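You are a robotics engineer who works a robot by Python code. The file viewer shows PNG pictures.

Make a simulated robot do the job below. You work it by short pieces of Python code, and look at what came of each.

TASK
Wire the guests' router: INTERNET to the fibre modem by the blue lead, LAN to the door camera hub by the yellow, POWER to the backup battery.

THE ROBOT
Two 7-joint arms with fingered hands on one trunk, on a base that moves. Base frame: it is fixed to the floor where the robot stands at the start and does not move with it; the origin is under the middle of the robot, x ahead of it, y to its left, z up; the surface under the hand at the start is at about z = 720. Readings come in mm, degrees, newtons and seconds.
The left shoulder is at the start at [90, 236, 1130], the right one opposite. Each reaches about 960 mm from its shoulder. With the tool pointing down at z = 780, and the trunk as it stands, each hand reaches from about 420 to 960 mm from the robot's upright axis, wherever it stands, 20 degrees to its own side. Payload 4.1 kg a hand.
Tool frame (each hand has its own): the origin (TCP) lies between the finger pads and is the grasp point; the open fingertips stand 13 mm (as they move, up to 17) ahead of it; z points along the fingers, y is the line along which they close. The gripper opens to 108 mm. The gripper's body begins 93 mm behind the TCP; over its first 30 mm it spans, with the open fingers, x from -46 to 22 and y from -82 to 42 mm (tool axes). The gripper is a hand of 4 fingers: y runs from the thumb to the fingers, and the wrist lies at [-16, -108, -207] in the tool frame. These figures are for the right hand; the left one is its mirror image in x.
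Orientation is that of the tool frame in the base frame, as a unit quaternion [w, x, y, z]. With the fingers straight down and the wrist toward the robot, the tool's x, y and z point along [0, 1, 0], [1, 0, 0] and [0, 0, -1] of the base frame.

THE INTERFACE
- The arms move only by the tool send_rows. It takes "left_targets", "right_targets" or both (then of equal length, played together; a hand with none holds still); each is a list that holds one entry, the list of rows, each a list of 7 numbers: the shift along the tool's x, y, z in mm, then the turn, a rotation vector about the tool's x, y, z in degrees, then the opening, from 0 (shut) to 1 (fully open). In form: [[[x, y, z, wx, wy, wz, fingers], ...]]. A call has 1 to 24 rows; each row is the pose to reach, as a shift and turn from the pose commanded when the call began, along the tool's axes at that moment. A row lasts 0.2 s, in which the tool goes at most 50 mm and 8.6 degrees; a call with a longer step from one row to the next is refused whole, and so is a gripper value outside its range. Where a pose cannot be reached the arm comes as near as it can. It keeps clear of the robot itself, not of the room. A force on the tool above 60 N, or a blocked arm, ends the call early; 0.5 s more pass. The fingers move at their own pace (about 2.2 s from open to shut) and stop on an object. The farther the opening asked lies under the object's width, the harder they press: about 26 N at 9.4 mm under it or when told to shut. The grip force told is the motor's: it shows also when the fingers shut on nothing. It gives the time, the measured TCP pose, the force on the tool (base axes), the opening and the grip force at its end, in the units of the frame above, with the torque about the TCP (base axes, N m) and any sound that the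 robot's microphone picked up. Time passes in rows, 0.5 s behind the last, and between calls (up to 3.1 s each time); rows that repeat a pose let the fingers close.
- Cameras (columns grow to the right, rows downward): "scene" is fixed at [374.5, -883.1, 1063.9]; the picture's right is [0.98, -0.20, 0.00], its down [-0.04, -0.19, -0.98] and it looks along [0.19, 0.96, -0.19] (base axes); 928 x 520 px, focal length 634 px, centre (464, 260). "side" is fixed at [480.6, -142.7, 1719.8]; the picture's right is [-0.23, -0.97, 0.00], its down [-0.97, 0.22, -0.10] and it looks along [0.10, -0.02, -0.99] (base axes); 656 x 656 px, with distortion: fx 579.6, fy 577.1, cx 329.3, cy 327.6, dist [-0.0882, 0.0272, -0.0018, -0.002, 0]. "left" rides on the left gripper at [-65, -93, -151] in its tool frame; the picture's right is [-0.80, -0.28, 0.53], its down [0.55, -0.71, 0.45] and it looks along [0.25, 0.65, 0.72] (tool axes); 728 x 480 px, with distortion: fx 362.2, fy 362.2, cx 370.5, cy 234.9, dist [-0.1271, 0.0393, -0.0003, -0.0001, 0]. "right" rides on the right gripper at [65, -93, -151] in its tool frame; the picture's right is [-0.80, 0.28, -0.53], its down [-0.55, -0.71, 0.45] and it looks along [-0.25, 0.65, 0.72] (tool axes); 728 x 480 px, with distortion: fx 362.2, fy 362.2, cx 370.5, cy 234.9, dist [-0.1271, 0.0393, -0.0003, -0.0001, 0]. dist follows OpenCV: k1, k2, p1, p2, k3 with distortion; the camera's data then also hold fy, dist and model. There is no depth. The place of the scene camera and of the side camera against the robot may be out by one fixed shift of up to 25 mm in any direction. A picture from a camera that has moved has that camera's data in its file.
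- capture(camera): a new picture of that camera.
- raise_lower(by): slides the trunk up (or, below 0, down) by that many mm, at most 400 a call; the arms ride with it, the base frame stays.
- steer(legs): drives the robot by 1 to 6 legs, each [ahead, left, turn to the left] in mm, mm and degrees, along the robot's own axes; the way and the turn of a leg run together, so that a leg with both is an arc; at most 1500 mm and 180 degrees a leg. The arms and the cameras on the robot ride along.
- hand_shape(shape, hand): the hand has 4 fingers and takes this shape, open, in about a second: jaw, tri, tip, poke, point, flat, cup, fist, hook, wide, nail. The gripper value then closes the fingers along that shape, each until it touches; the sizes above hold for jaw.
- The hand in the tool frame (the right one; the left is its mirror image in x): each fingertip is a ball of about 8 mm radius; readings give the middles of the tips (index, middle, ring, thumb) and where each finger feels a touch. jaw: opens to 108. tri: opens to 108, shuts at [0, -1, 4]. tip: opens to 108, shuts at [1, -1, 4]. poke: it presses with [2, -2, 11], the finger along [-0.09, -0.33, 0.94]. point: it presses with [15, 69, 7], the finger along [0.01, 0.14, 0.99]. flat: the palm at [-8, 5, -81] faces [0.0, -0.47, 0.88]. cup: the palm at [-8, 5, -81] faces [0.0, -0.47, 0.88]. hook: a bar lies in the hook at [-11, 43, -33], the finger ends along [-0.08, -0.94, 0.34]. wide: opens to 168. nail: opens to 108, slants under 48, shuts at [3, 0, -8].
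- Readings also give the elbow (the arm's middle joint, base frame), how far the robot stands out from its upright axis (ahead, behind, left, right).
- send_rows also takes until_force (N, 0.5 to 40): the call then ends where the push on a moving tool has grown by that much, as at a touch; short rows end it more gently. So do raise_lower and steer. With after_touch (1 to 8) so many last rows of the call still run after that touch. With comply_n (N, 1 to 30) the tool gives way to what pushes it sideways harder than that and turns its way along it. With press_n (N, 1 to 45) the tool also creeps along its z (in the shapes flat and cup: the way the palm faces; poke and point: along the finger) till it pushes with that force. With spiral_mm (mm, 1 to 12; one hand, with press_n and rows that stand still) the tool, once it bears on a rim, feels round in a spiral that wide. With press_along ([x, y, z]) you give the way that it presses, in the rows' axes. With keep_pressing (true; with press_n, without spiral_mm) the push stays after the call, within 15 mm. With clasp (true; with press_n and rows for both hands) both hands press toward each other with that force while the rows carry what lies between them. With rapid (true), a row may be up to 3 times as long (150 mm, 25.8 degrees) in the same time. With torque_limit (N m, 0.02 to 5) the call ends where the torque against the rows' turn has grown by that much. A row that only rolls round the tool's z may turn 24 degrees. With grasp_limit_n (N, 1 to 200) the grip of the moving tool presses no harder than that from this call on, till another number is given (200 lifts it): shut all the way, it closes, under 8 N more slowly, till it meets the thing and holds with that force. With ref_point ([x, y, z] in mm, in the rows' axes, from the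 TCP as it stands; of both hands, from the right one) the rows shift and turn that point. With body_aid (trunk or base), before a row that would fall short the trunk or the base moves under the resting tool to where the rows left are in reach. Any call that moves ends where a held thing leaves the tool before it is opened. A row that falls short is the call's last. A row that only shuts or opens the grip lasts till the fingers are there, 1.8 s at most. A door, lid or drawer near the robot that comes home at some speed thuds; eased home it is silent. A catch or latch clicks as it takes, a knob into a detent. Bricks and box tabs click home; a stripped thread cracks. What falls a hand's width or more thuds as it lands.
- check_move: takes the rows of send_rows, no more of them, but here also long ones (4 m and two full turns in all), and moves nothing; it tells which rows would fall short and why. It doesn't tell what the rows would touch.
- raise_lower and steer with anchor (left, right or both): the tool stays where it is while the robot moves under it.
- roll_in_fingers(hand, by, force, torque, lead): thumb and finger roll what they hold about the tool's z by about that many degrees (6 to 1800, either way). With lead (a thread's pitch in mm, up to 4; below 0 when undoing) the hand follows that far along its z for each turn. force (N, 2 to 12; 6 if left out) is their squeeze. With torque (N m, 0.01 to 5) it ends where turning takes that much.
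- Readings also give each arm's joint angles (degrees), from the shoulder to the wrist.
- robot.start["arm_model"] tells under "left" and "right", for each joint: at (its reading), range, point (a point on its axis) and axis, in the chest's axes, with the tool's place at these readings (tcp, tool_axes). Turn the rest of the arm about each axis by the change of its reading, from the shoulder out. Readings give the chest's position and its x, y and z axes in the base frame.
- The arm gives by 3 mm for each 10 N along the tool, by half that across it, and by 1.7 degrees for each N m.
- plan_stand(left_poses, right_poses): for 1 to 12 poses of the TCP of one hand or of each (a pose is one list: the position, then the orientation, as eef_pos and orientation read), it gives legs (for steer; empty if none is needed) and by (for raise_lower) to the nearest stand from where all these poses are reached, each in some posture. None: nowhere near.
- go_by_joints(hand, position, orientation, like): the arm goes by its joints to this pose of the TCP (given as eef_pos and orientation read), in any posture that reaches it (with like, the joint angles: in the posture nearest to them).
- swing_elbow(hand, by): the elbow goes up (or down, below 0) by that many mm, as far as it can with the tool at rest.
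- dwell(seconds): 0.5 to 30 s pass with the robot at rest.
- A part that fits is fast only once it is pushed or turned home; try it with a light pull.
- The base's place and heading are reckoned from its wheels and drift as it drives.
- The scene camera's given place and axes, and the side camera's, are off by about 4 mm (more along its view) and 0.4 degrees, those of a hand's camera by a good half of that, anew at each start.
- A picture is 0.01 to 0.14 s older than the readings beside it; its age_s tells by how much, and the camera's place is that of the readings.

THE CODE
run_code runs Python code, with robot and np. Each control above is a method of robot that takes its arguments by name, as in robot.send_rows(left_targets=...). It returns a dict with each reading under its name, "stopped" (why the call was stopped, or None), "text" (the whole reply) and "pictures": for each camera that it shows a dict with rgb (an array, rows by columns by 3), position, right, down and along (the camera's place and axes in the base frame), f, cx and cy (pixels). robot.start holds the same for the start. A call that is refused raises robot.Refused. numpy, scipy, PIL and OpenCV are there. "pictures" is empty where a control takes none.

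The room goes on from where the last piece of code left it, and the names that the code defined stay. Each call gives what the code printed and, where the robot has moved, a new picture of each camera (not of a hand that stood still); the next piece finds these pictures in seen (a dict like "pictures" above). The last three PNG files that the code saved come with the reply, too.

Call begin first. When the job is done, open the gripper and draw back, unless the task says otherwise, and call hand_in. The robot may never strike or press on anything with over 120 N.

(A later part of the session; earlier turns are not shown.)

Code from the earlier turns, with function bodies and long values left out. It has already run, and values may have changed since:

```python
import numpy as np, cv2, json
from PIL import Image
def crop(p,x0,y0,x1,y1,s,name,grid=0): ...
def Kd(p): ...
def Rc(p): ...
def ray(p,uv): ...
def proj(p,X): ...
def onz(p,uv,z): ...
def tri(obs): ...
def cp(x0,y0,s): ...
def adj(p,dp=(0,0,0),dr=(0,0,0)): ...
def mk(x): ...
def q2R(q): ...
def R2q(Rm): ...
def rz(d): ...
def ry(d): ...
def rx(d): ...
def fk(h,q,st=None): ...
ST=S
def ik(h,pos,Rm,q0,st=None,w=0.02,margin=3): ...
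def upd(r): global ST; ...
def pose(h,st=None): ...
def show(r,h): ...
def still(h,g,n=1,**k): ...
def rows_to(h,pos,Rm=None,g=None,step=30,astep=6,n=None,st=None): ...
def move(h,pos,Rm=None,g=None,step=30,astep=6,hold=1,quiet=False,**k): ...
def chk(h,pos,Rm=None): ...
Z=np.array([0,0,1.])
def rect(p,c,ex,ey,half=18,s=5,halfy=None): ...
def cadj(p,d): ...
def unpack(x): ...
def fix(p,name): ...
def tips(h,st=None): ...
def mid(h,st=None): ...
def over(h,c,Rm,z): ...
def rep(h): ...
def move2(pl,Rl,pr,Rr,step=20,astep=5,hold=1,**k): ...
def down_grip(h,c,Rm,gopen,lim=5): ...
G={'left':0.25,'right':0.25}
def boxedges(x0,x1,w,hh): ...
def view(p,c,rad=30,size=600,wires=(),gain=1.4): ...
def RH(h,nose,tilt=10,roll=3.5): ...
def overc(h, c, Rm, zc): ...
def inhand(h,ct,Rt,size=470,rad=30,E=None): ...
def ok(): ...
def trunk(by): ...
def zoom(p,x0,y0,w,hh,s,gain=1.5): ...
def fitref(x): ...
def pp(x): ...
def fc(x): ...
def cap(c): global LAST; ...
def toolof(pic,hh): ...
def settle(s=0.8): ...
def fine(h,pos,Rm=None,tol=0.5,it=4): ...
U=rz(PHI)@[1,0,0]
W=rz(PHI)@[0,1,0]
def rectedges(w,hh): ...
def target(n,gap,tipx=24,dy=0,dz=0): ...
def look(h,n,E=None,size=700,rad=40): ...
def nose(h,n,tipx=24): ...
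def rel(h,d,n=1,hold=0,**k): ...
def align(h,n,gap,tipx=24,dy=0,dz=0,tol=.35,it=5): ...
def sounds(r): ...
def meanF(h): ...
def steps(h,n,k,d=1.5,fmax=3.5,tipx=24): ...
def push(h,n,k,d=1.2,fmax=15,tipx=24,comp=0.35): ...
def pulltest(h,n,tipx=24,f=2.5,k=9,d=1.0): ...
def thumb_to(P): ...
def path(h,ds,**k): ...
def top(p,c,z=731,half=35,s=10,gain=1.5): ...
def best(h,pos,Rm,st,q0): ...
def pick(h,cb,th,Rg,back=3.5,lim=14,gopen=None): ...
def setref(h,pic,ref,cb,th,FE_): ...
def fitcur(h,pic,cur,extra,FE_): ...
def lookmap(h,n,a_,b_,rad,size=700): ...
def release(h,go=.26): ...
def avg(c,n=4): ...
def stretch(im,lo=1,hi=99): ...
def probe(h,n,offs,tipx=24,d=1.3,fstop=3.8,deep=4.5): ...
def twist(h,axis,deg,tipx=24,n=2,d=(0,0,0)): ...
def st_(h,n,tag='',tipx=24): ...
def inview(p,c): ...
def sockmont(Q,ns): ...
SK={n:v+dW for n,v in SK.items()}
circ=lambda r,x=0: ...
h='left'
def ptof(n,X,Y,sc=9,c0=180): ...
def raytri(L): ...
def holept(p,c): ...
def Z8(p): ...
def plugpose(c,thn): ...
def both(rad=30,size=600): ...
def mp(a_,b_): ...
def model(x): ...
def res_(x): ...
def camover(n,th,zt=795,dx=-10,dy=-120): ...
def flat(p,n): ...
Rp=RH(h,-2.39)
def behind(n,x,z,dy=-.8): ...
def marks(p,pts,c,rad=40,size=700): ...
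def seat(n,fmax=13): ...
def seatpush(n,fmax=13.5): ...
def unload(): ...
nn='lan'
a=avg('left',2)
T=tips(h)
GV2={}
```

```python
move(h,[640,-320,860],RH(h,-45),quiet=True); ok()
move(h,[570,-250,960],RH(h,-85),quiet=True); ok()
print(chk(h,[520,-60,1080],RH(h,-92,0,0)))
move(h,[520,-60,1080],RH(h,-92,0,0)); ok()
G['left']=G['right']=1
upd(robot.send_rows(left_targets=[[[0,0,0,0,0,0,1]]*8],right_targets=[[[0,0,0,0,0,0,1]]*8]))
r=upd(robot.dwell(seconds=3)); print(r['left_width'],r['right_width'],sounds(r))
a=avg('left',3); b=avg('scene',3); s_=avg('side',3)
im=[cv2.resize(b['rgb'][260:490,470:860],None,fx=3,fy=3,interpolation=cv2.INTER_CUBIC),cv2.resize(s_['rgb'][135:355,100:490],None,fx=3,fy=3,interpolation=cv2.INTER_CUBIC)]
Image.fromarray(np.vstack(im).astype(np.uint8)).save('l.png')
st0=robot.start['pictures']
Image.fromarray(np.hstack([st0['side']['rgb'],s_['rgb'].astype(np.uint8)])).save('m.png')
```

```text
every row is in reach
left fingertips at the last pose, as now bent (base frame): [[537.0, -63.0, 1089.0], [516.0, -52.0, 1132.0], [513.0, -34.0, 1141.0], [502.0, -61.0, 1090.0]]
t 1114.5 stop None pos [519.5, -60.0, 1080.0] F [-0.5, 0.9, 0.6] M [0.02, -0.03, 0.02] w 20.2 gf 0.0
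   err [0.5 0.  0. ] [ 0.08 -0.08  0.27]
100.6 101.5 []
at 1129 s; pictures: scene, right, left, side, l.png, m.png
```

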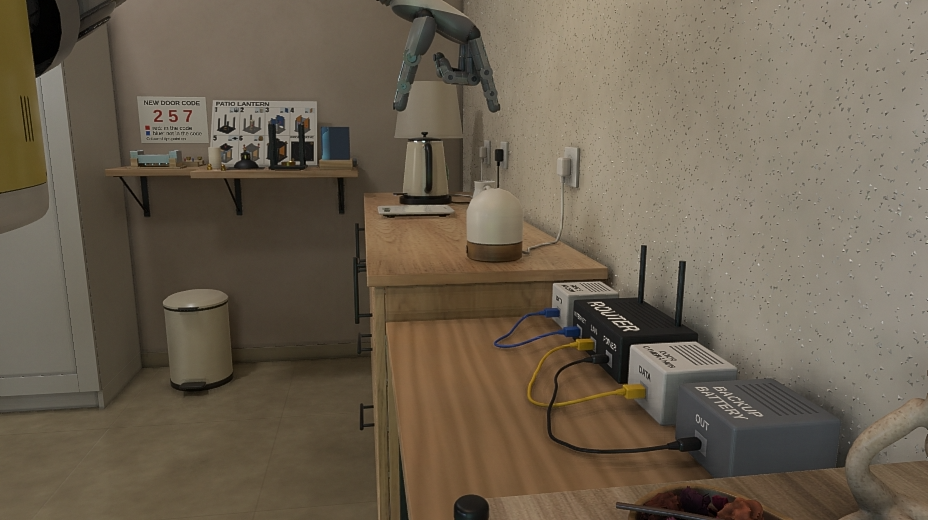

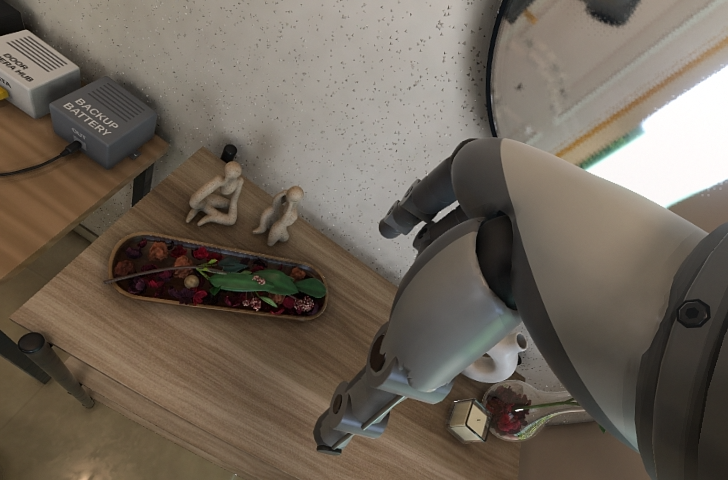

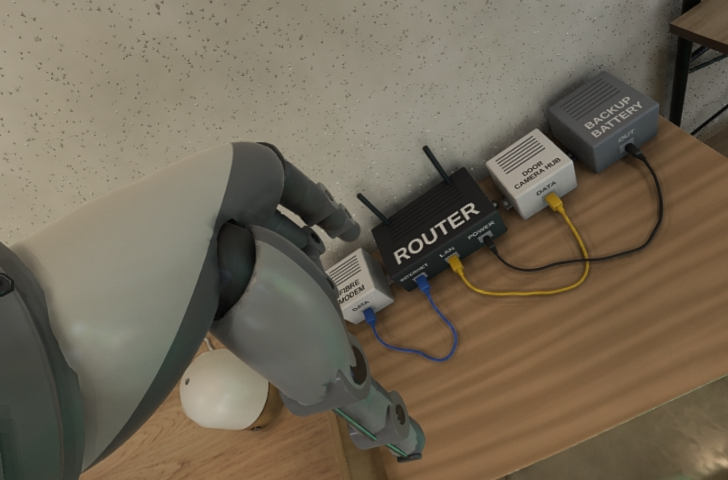

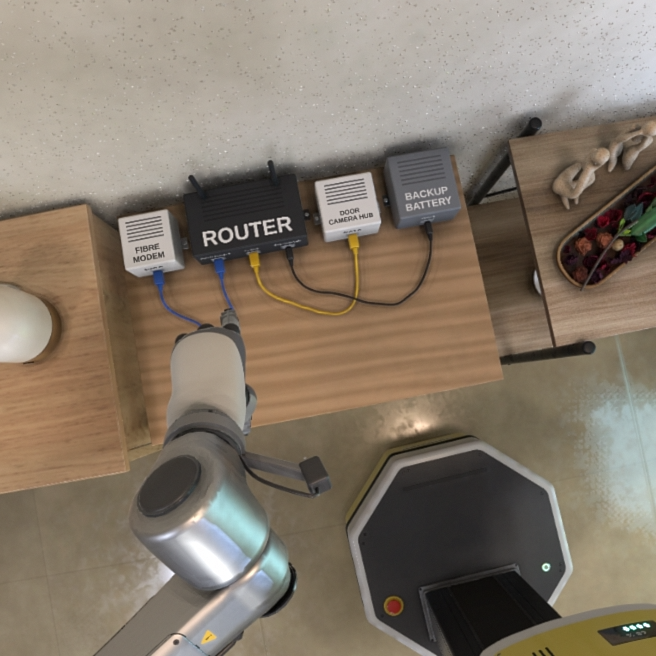

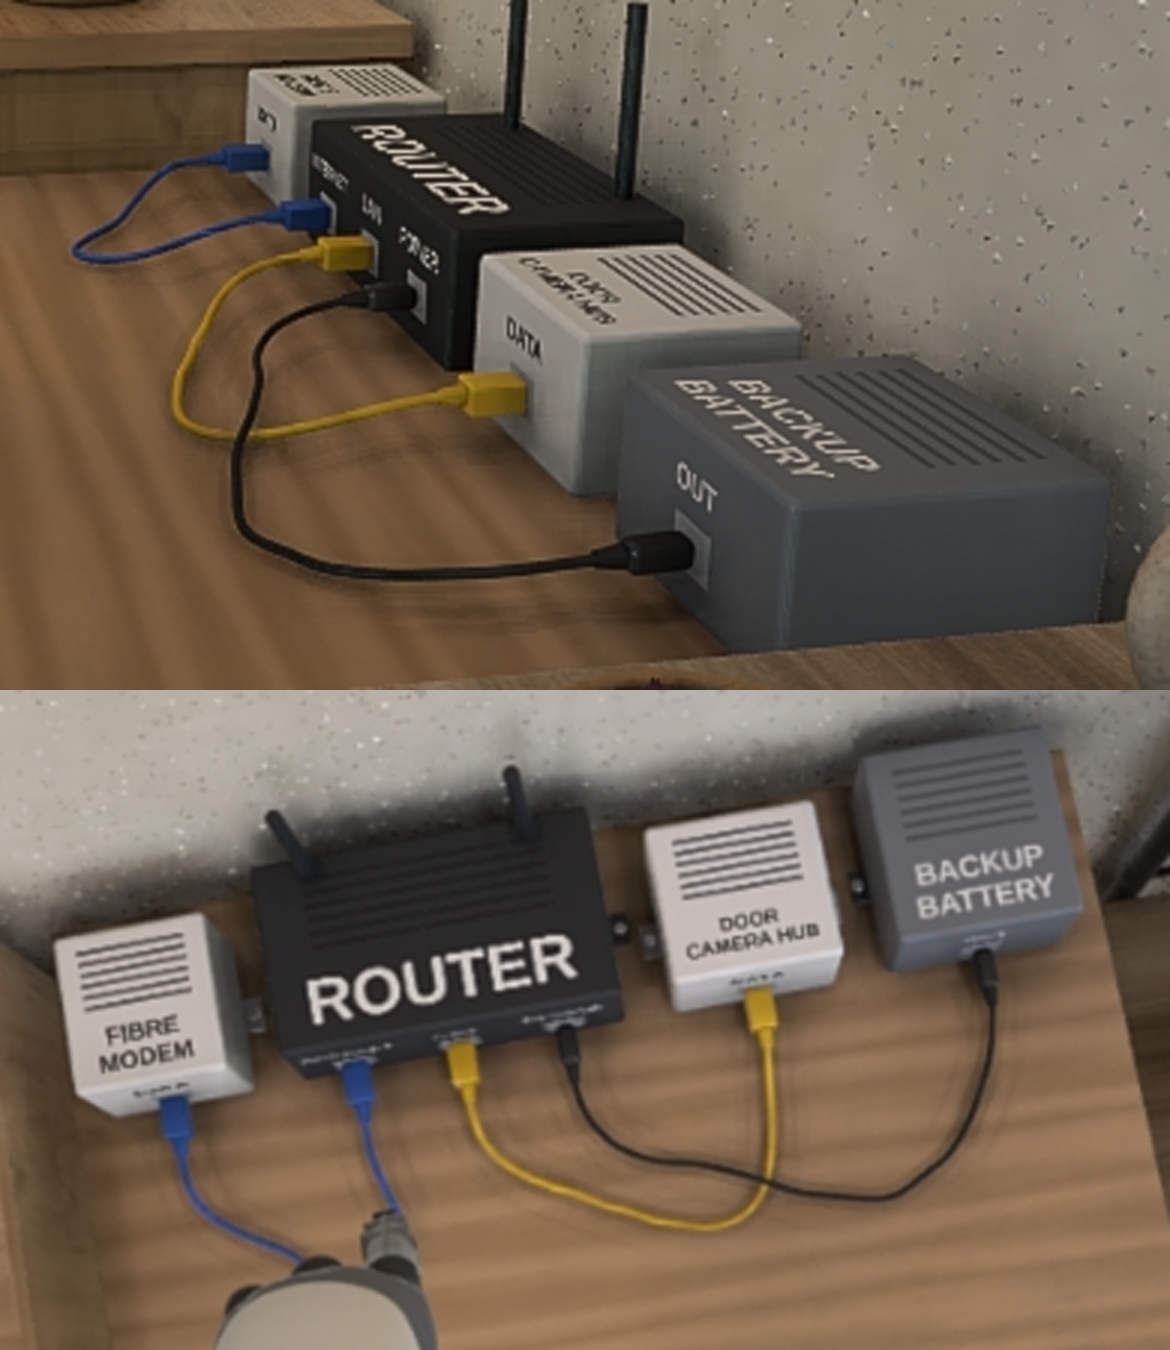

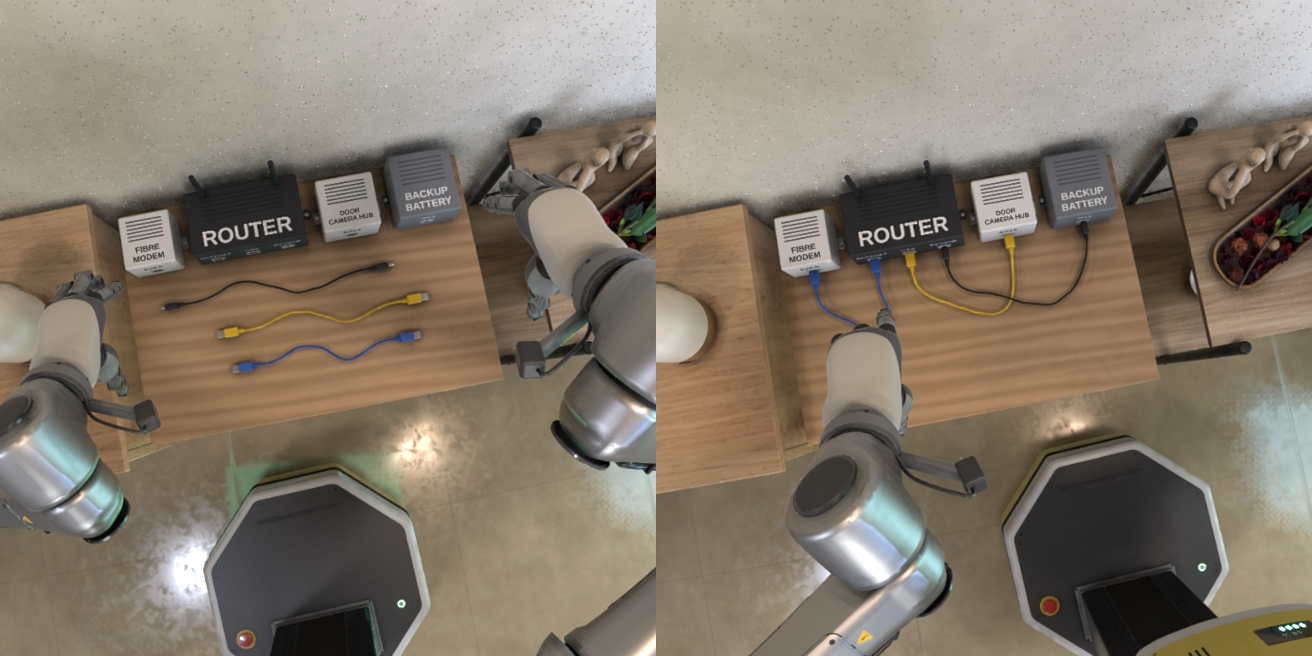

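Request:
hand_in()

```text
Handed in.
```

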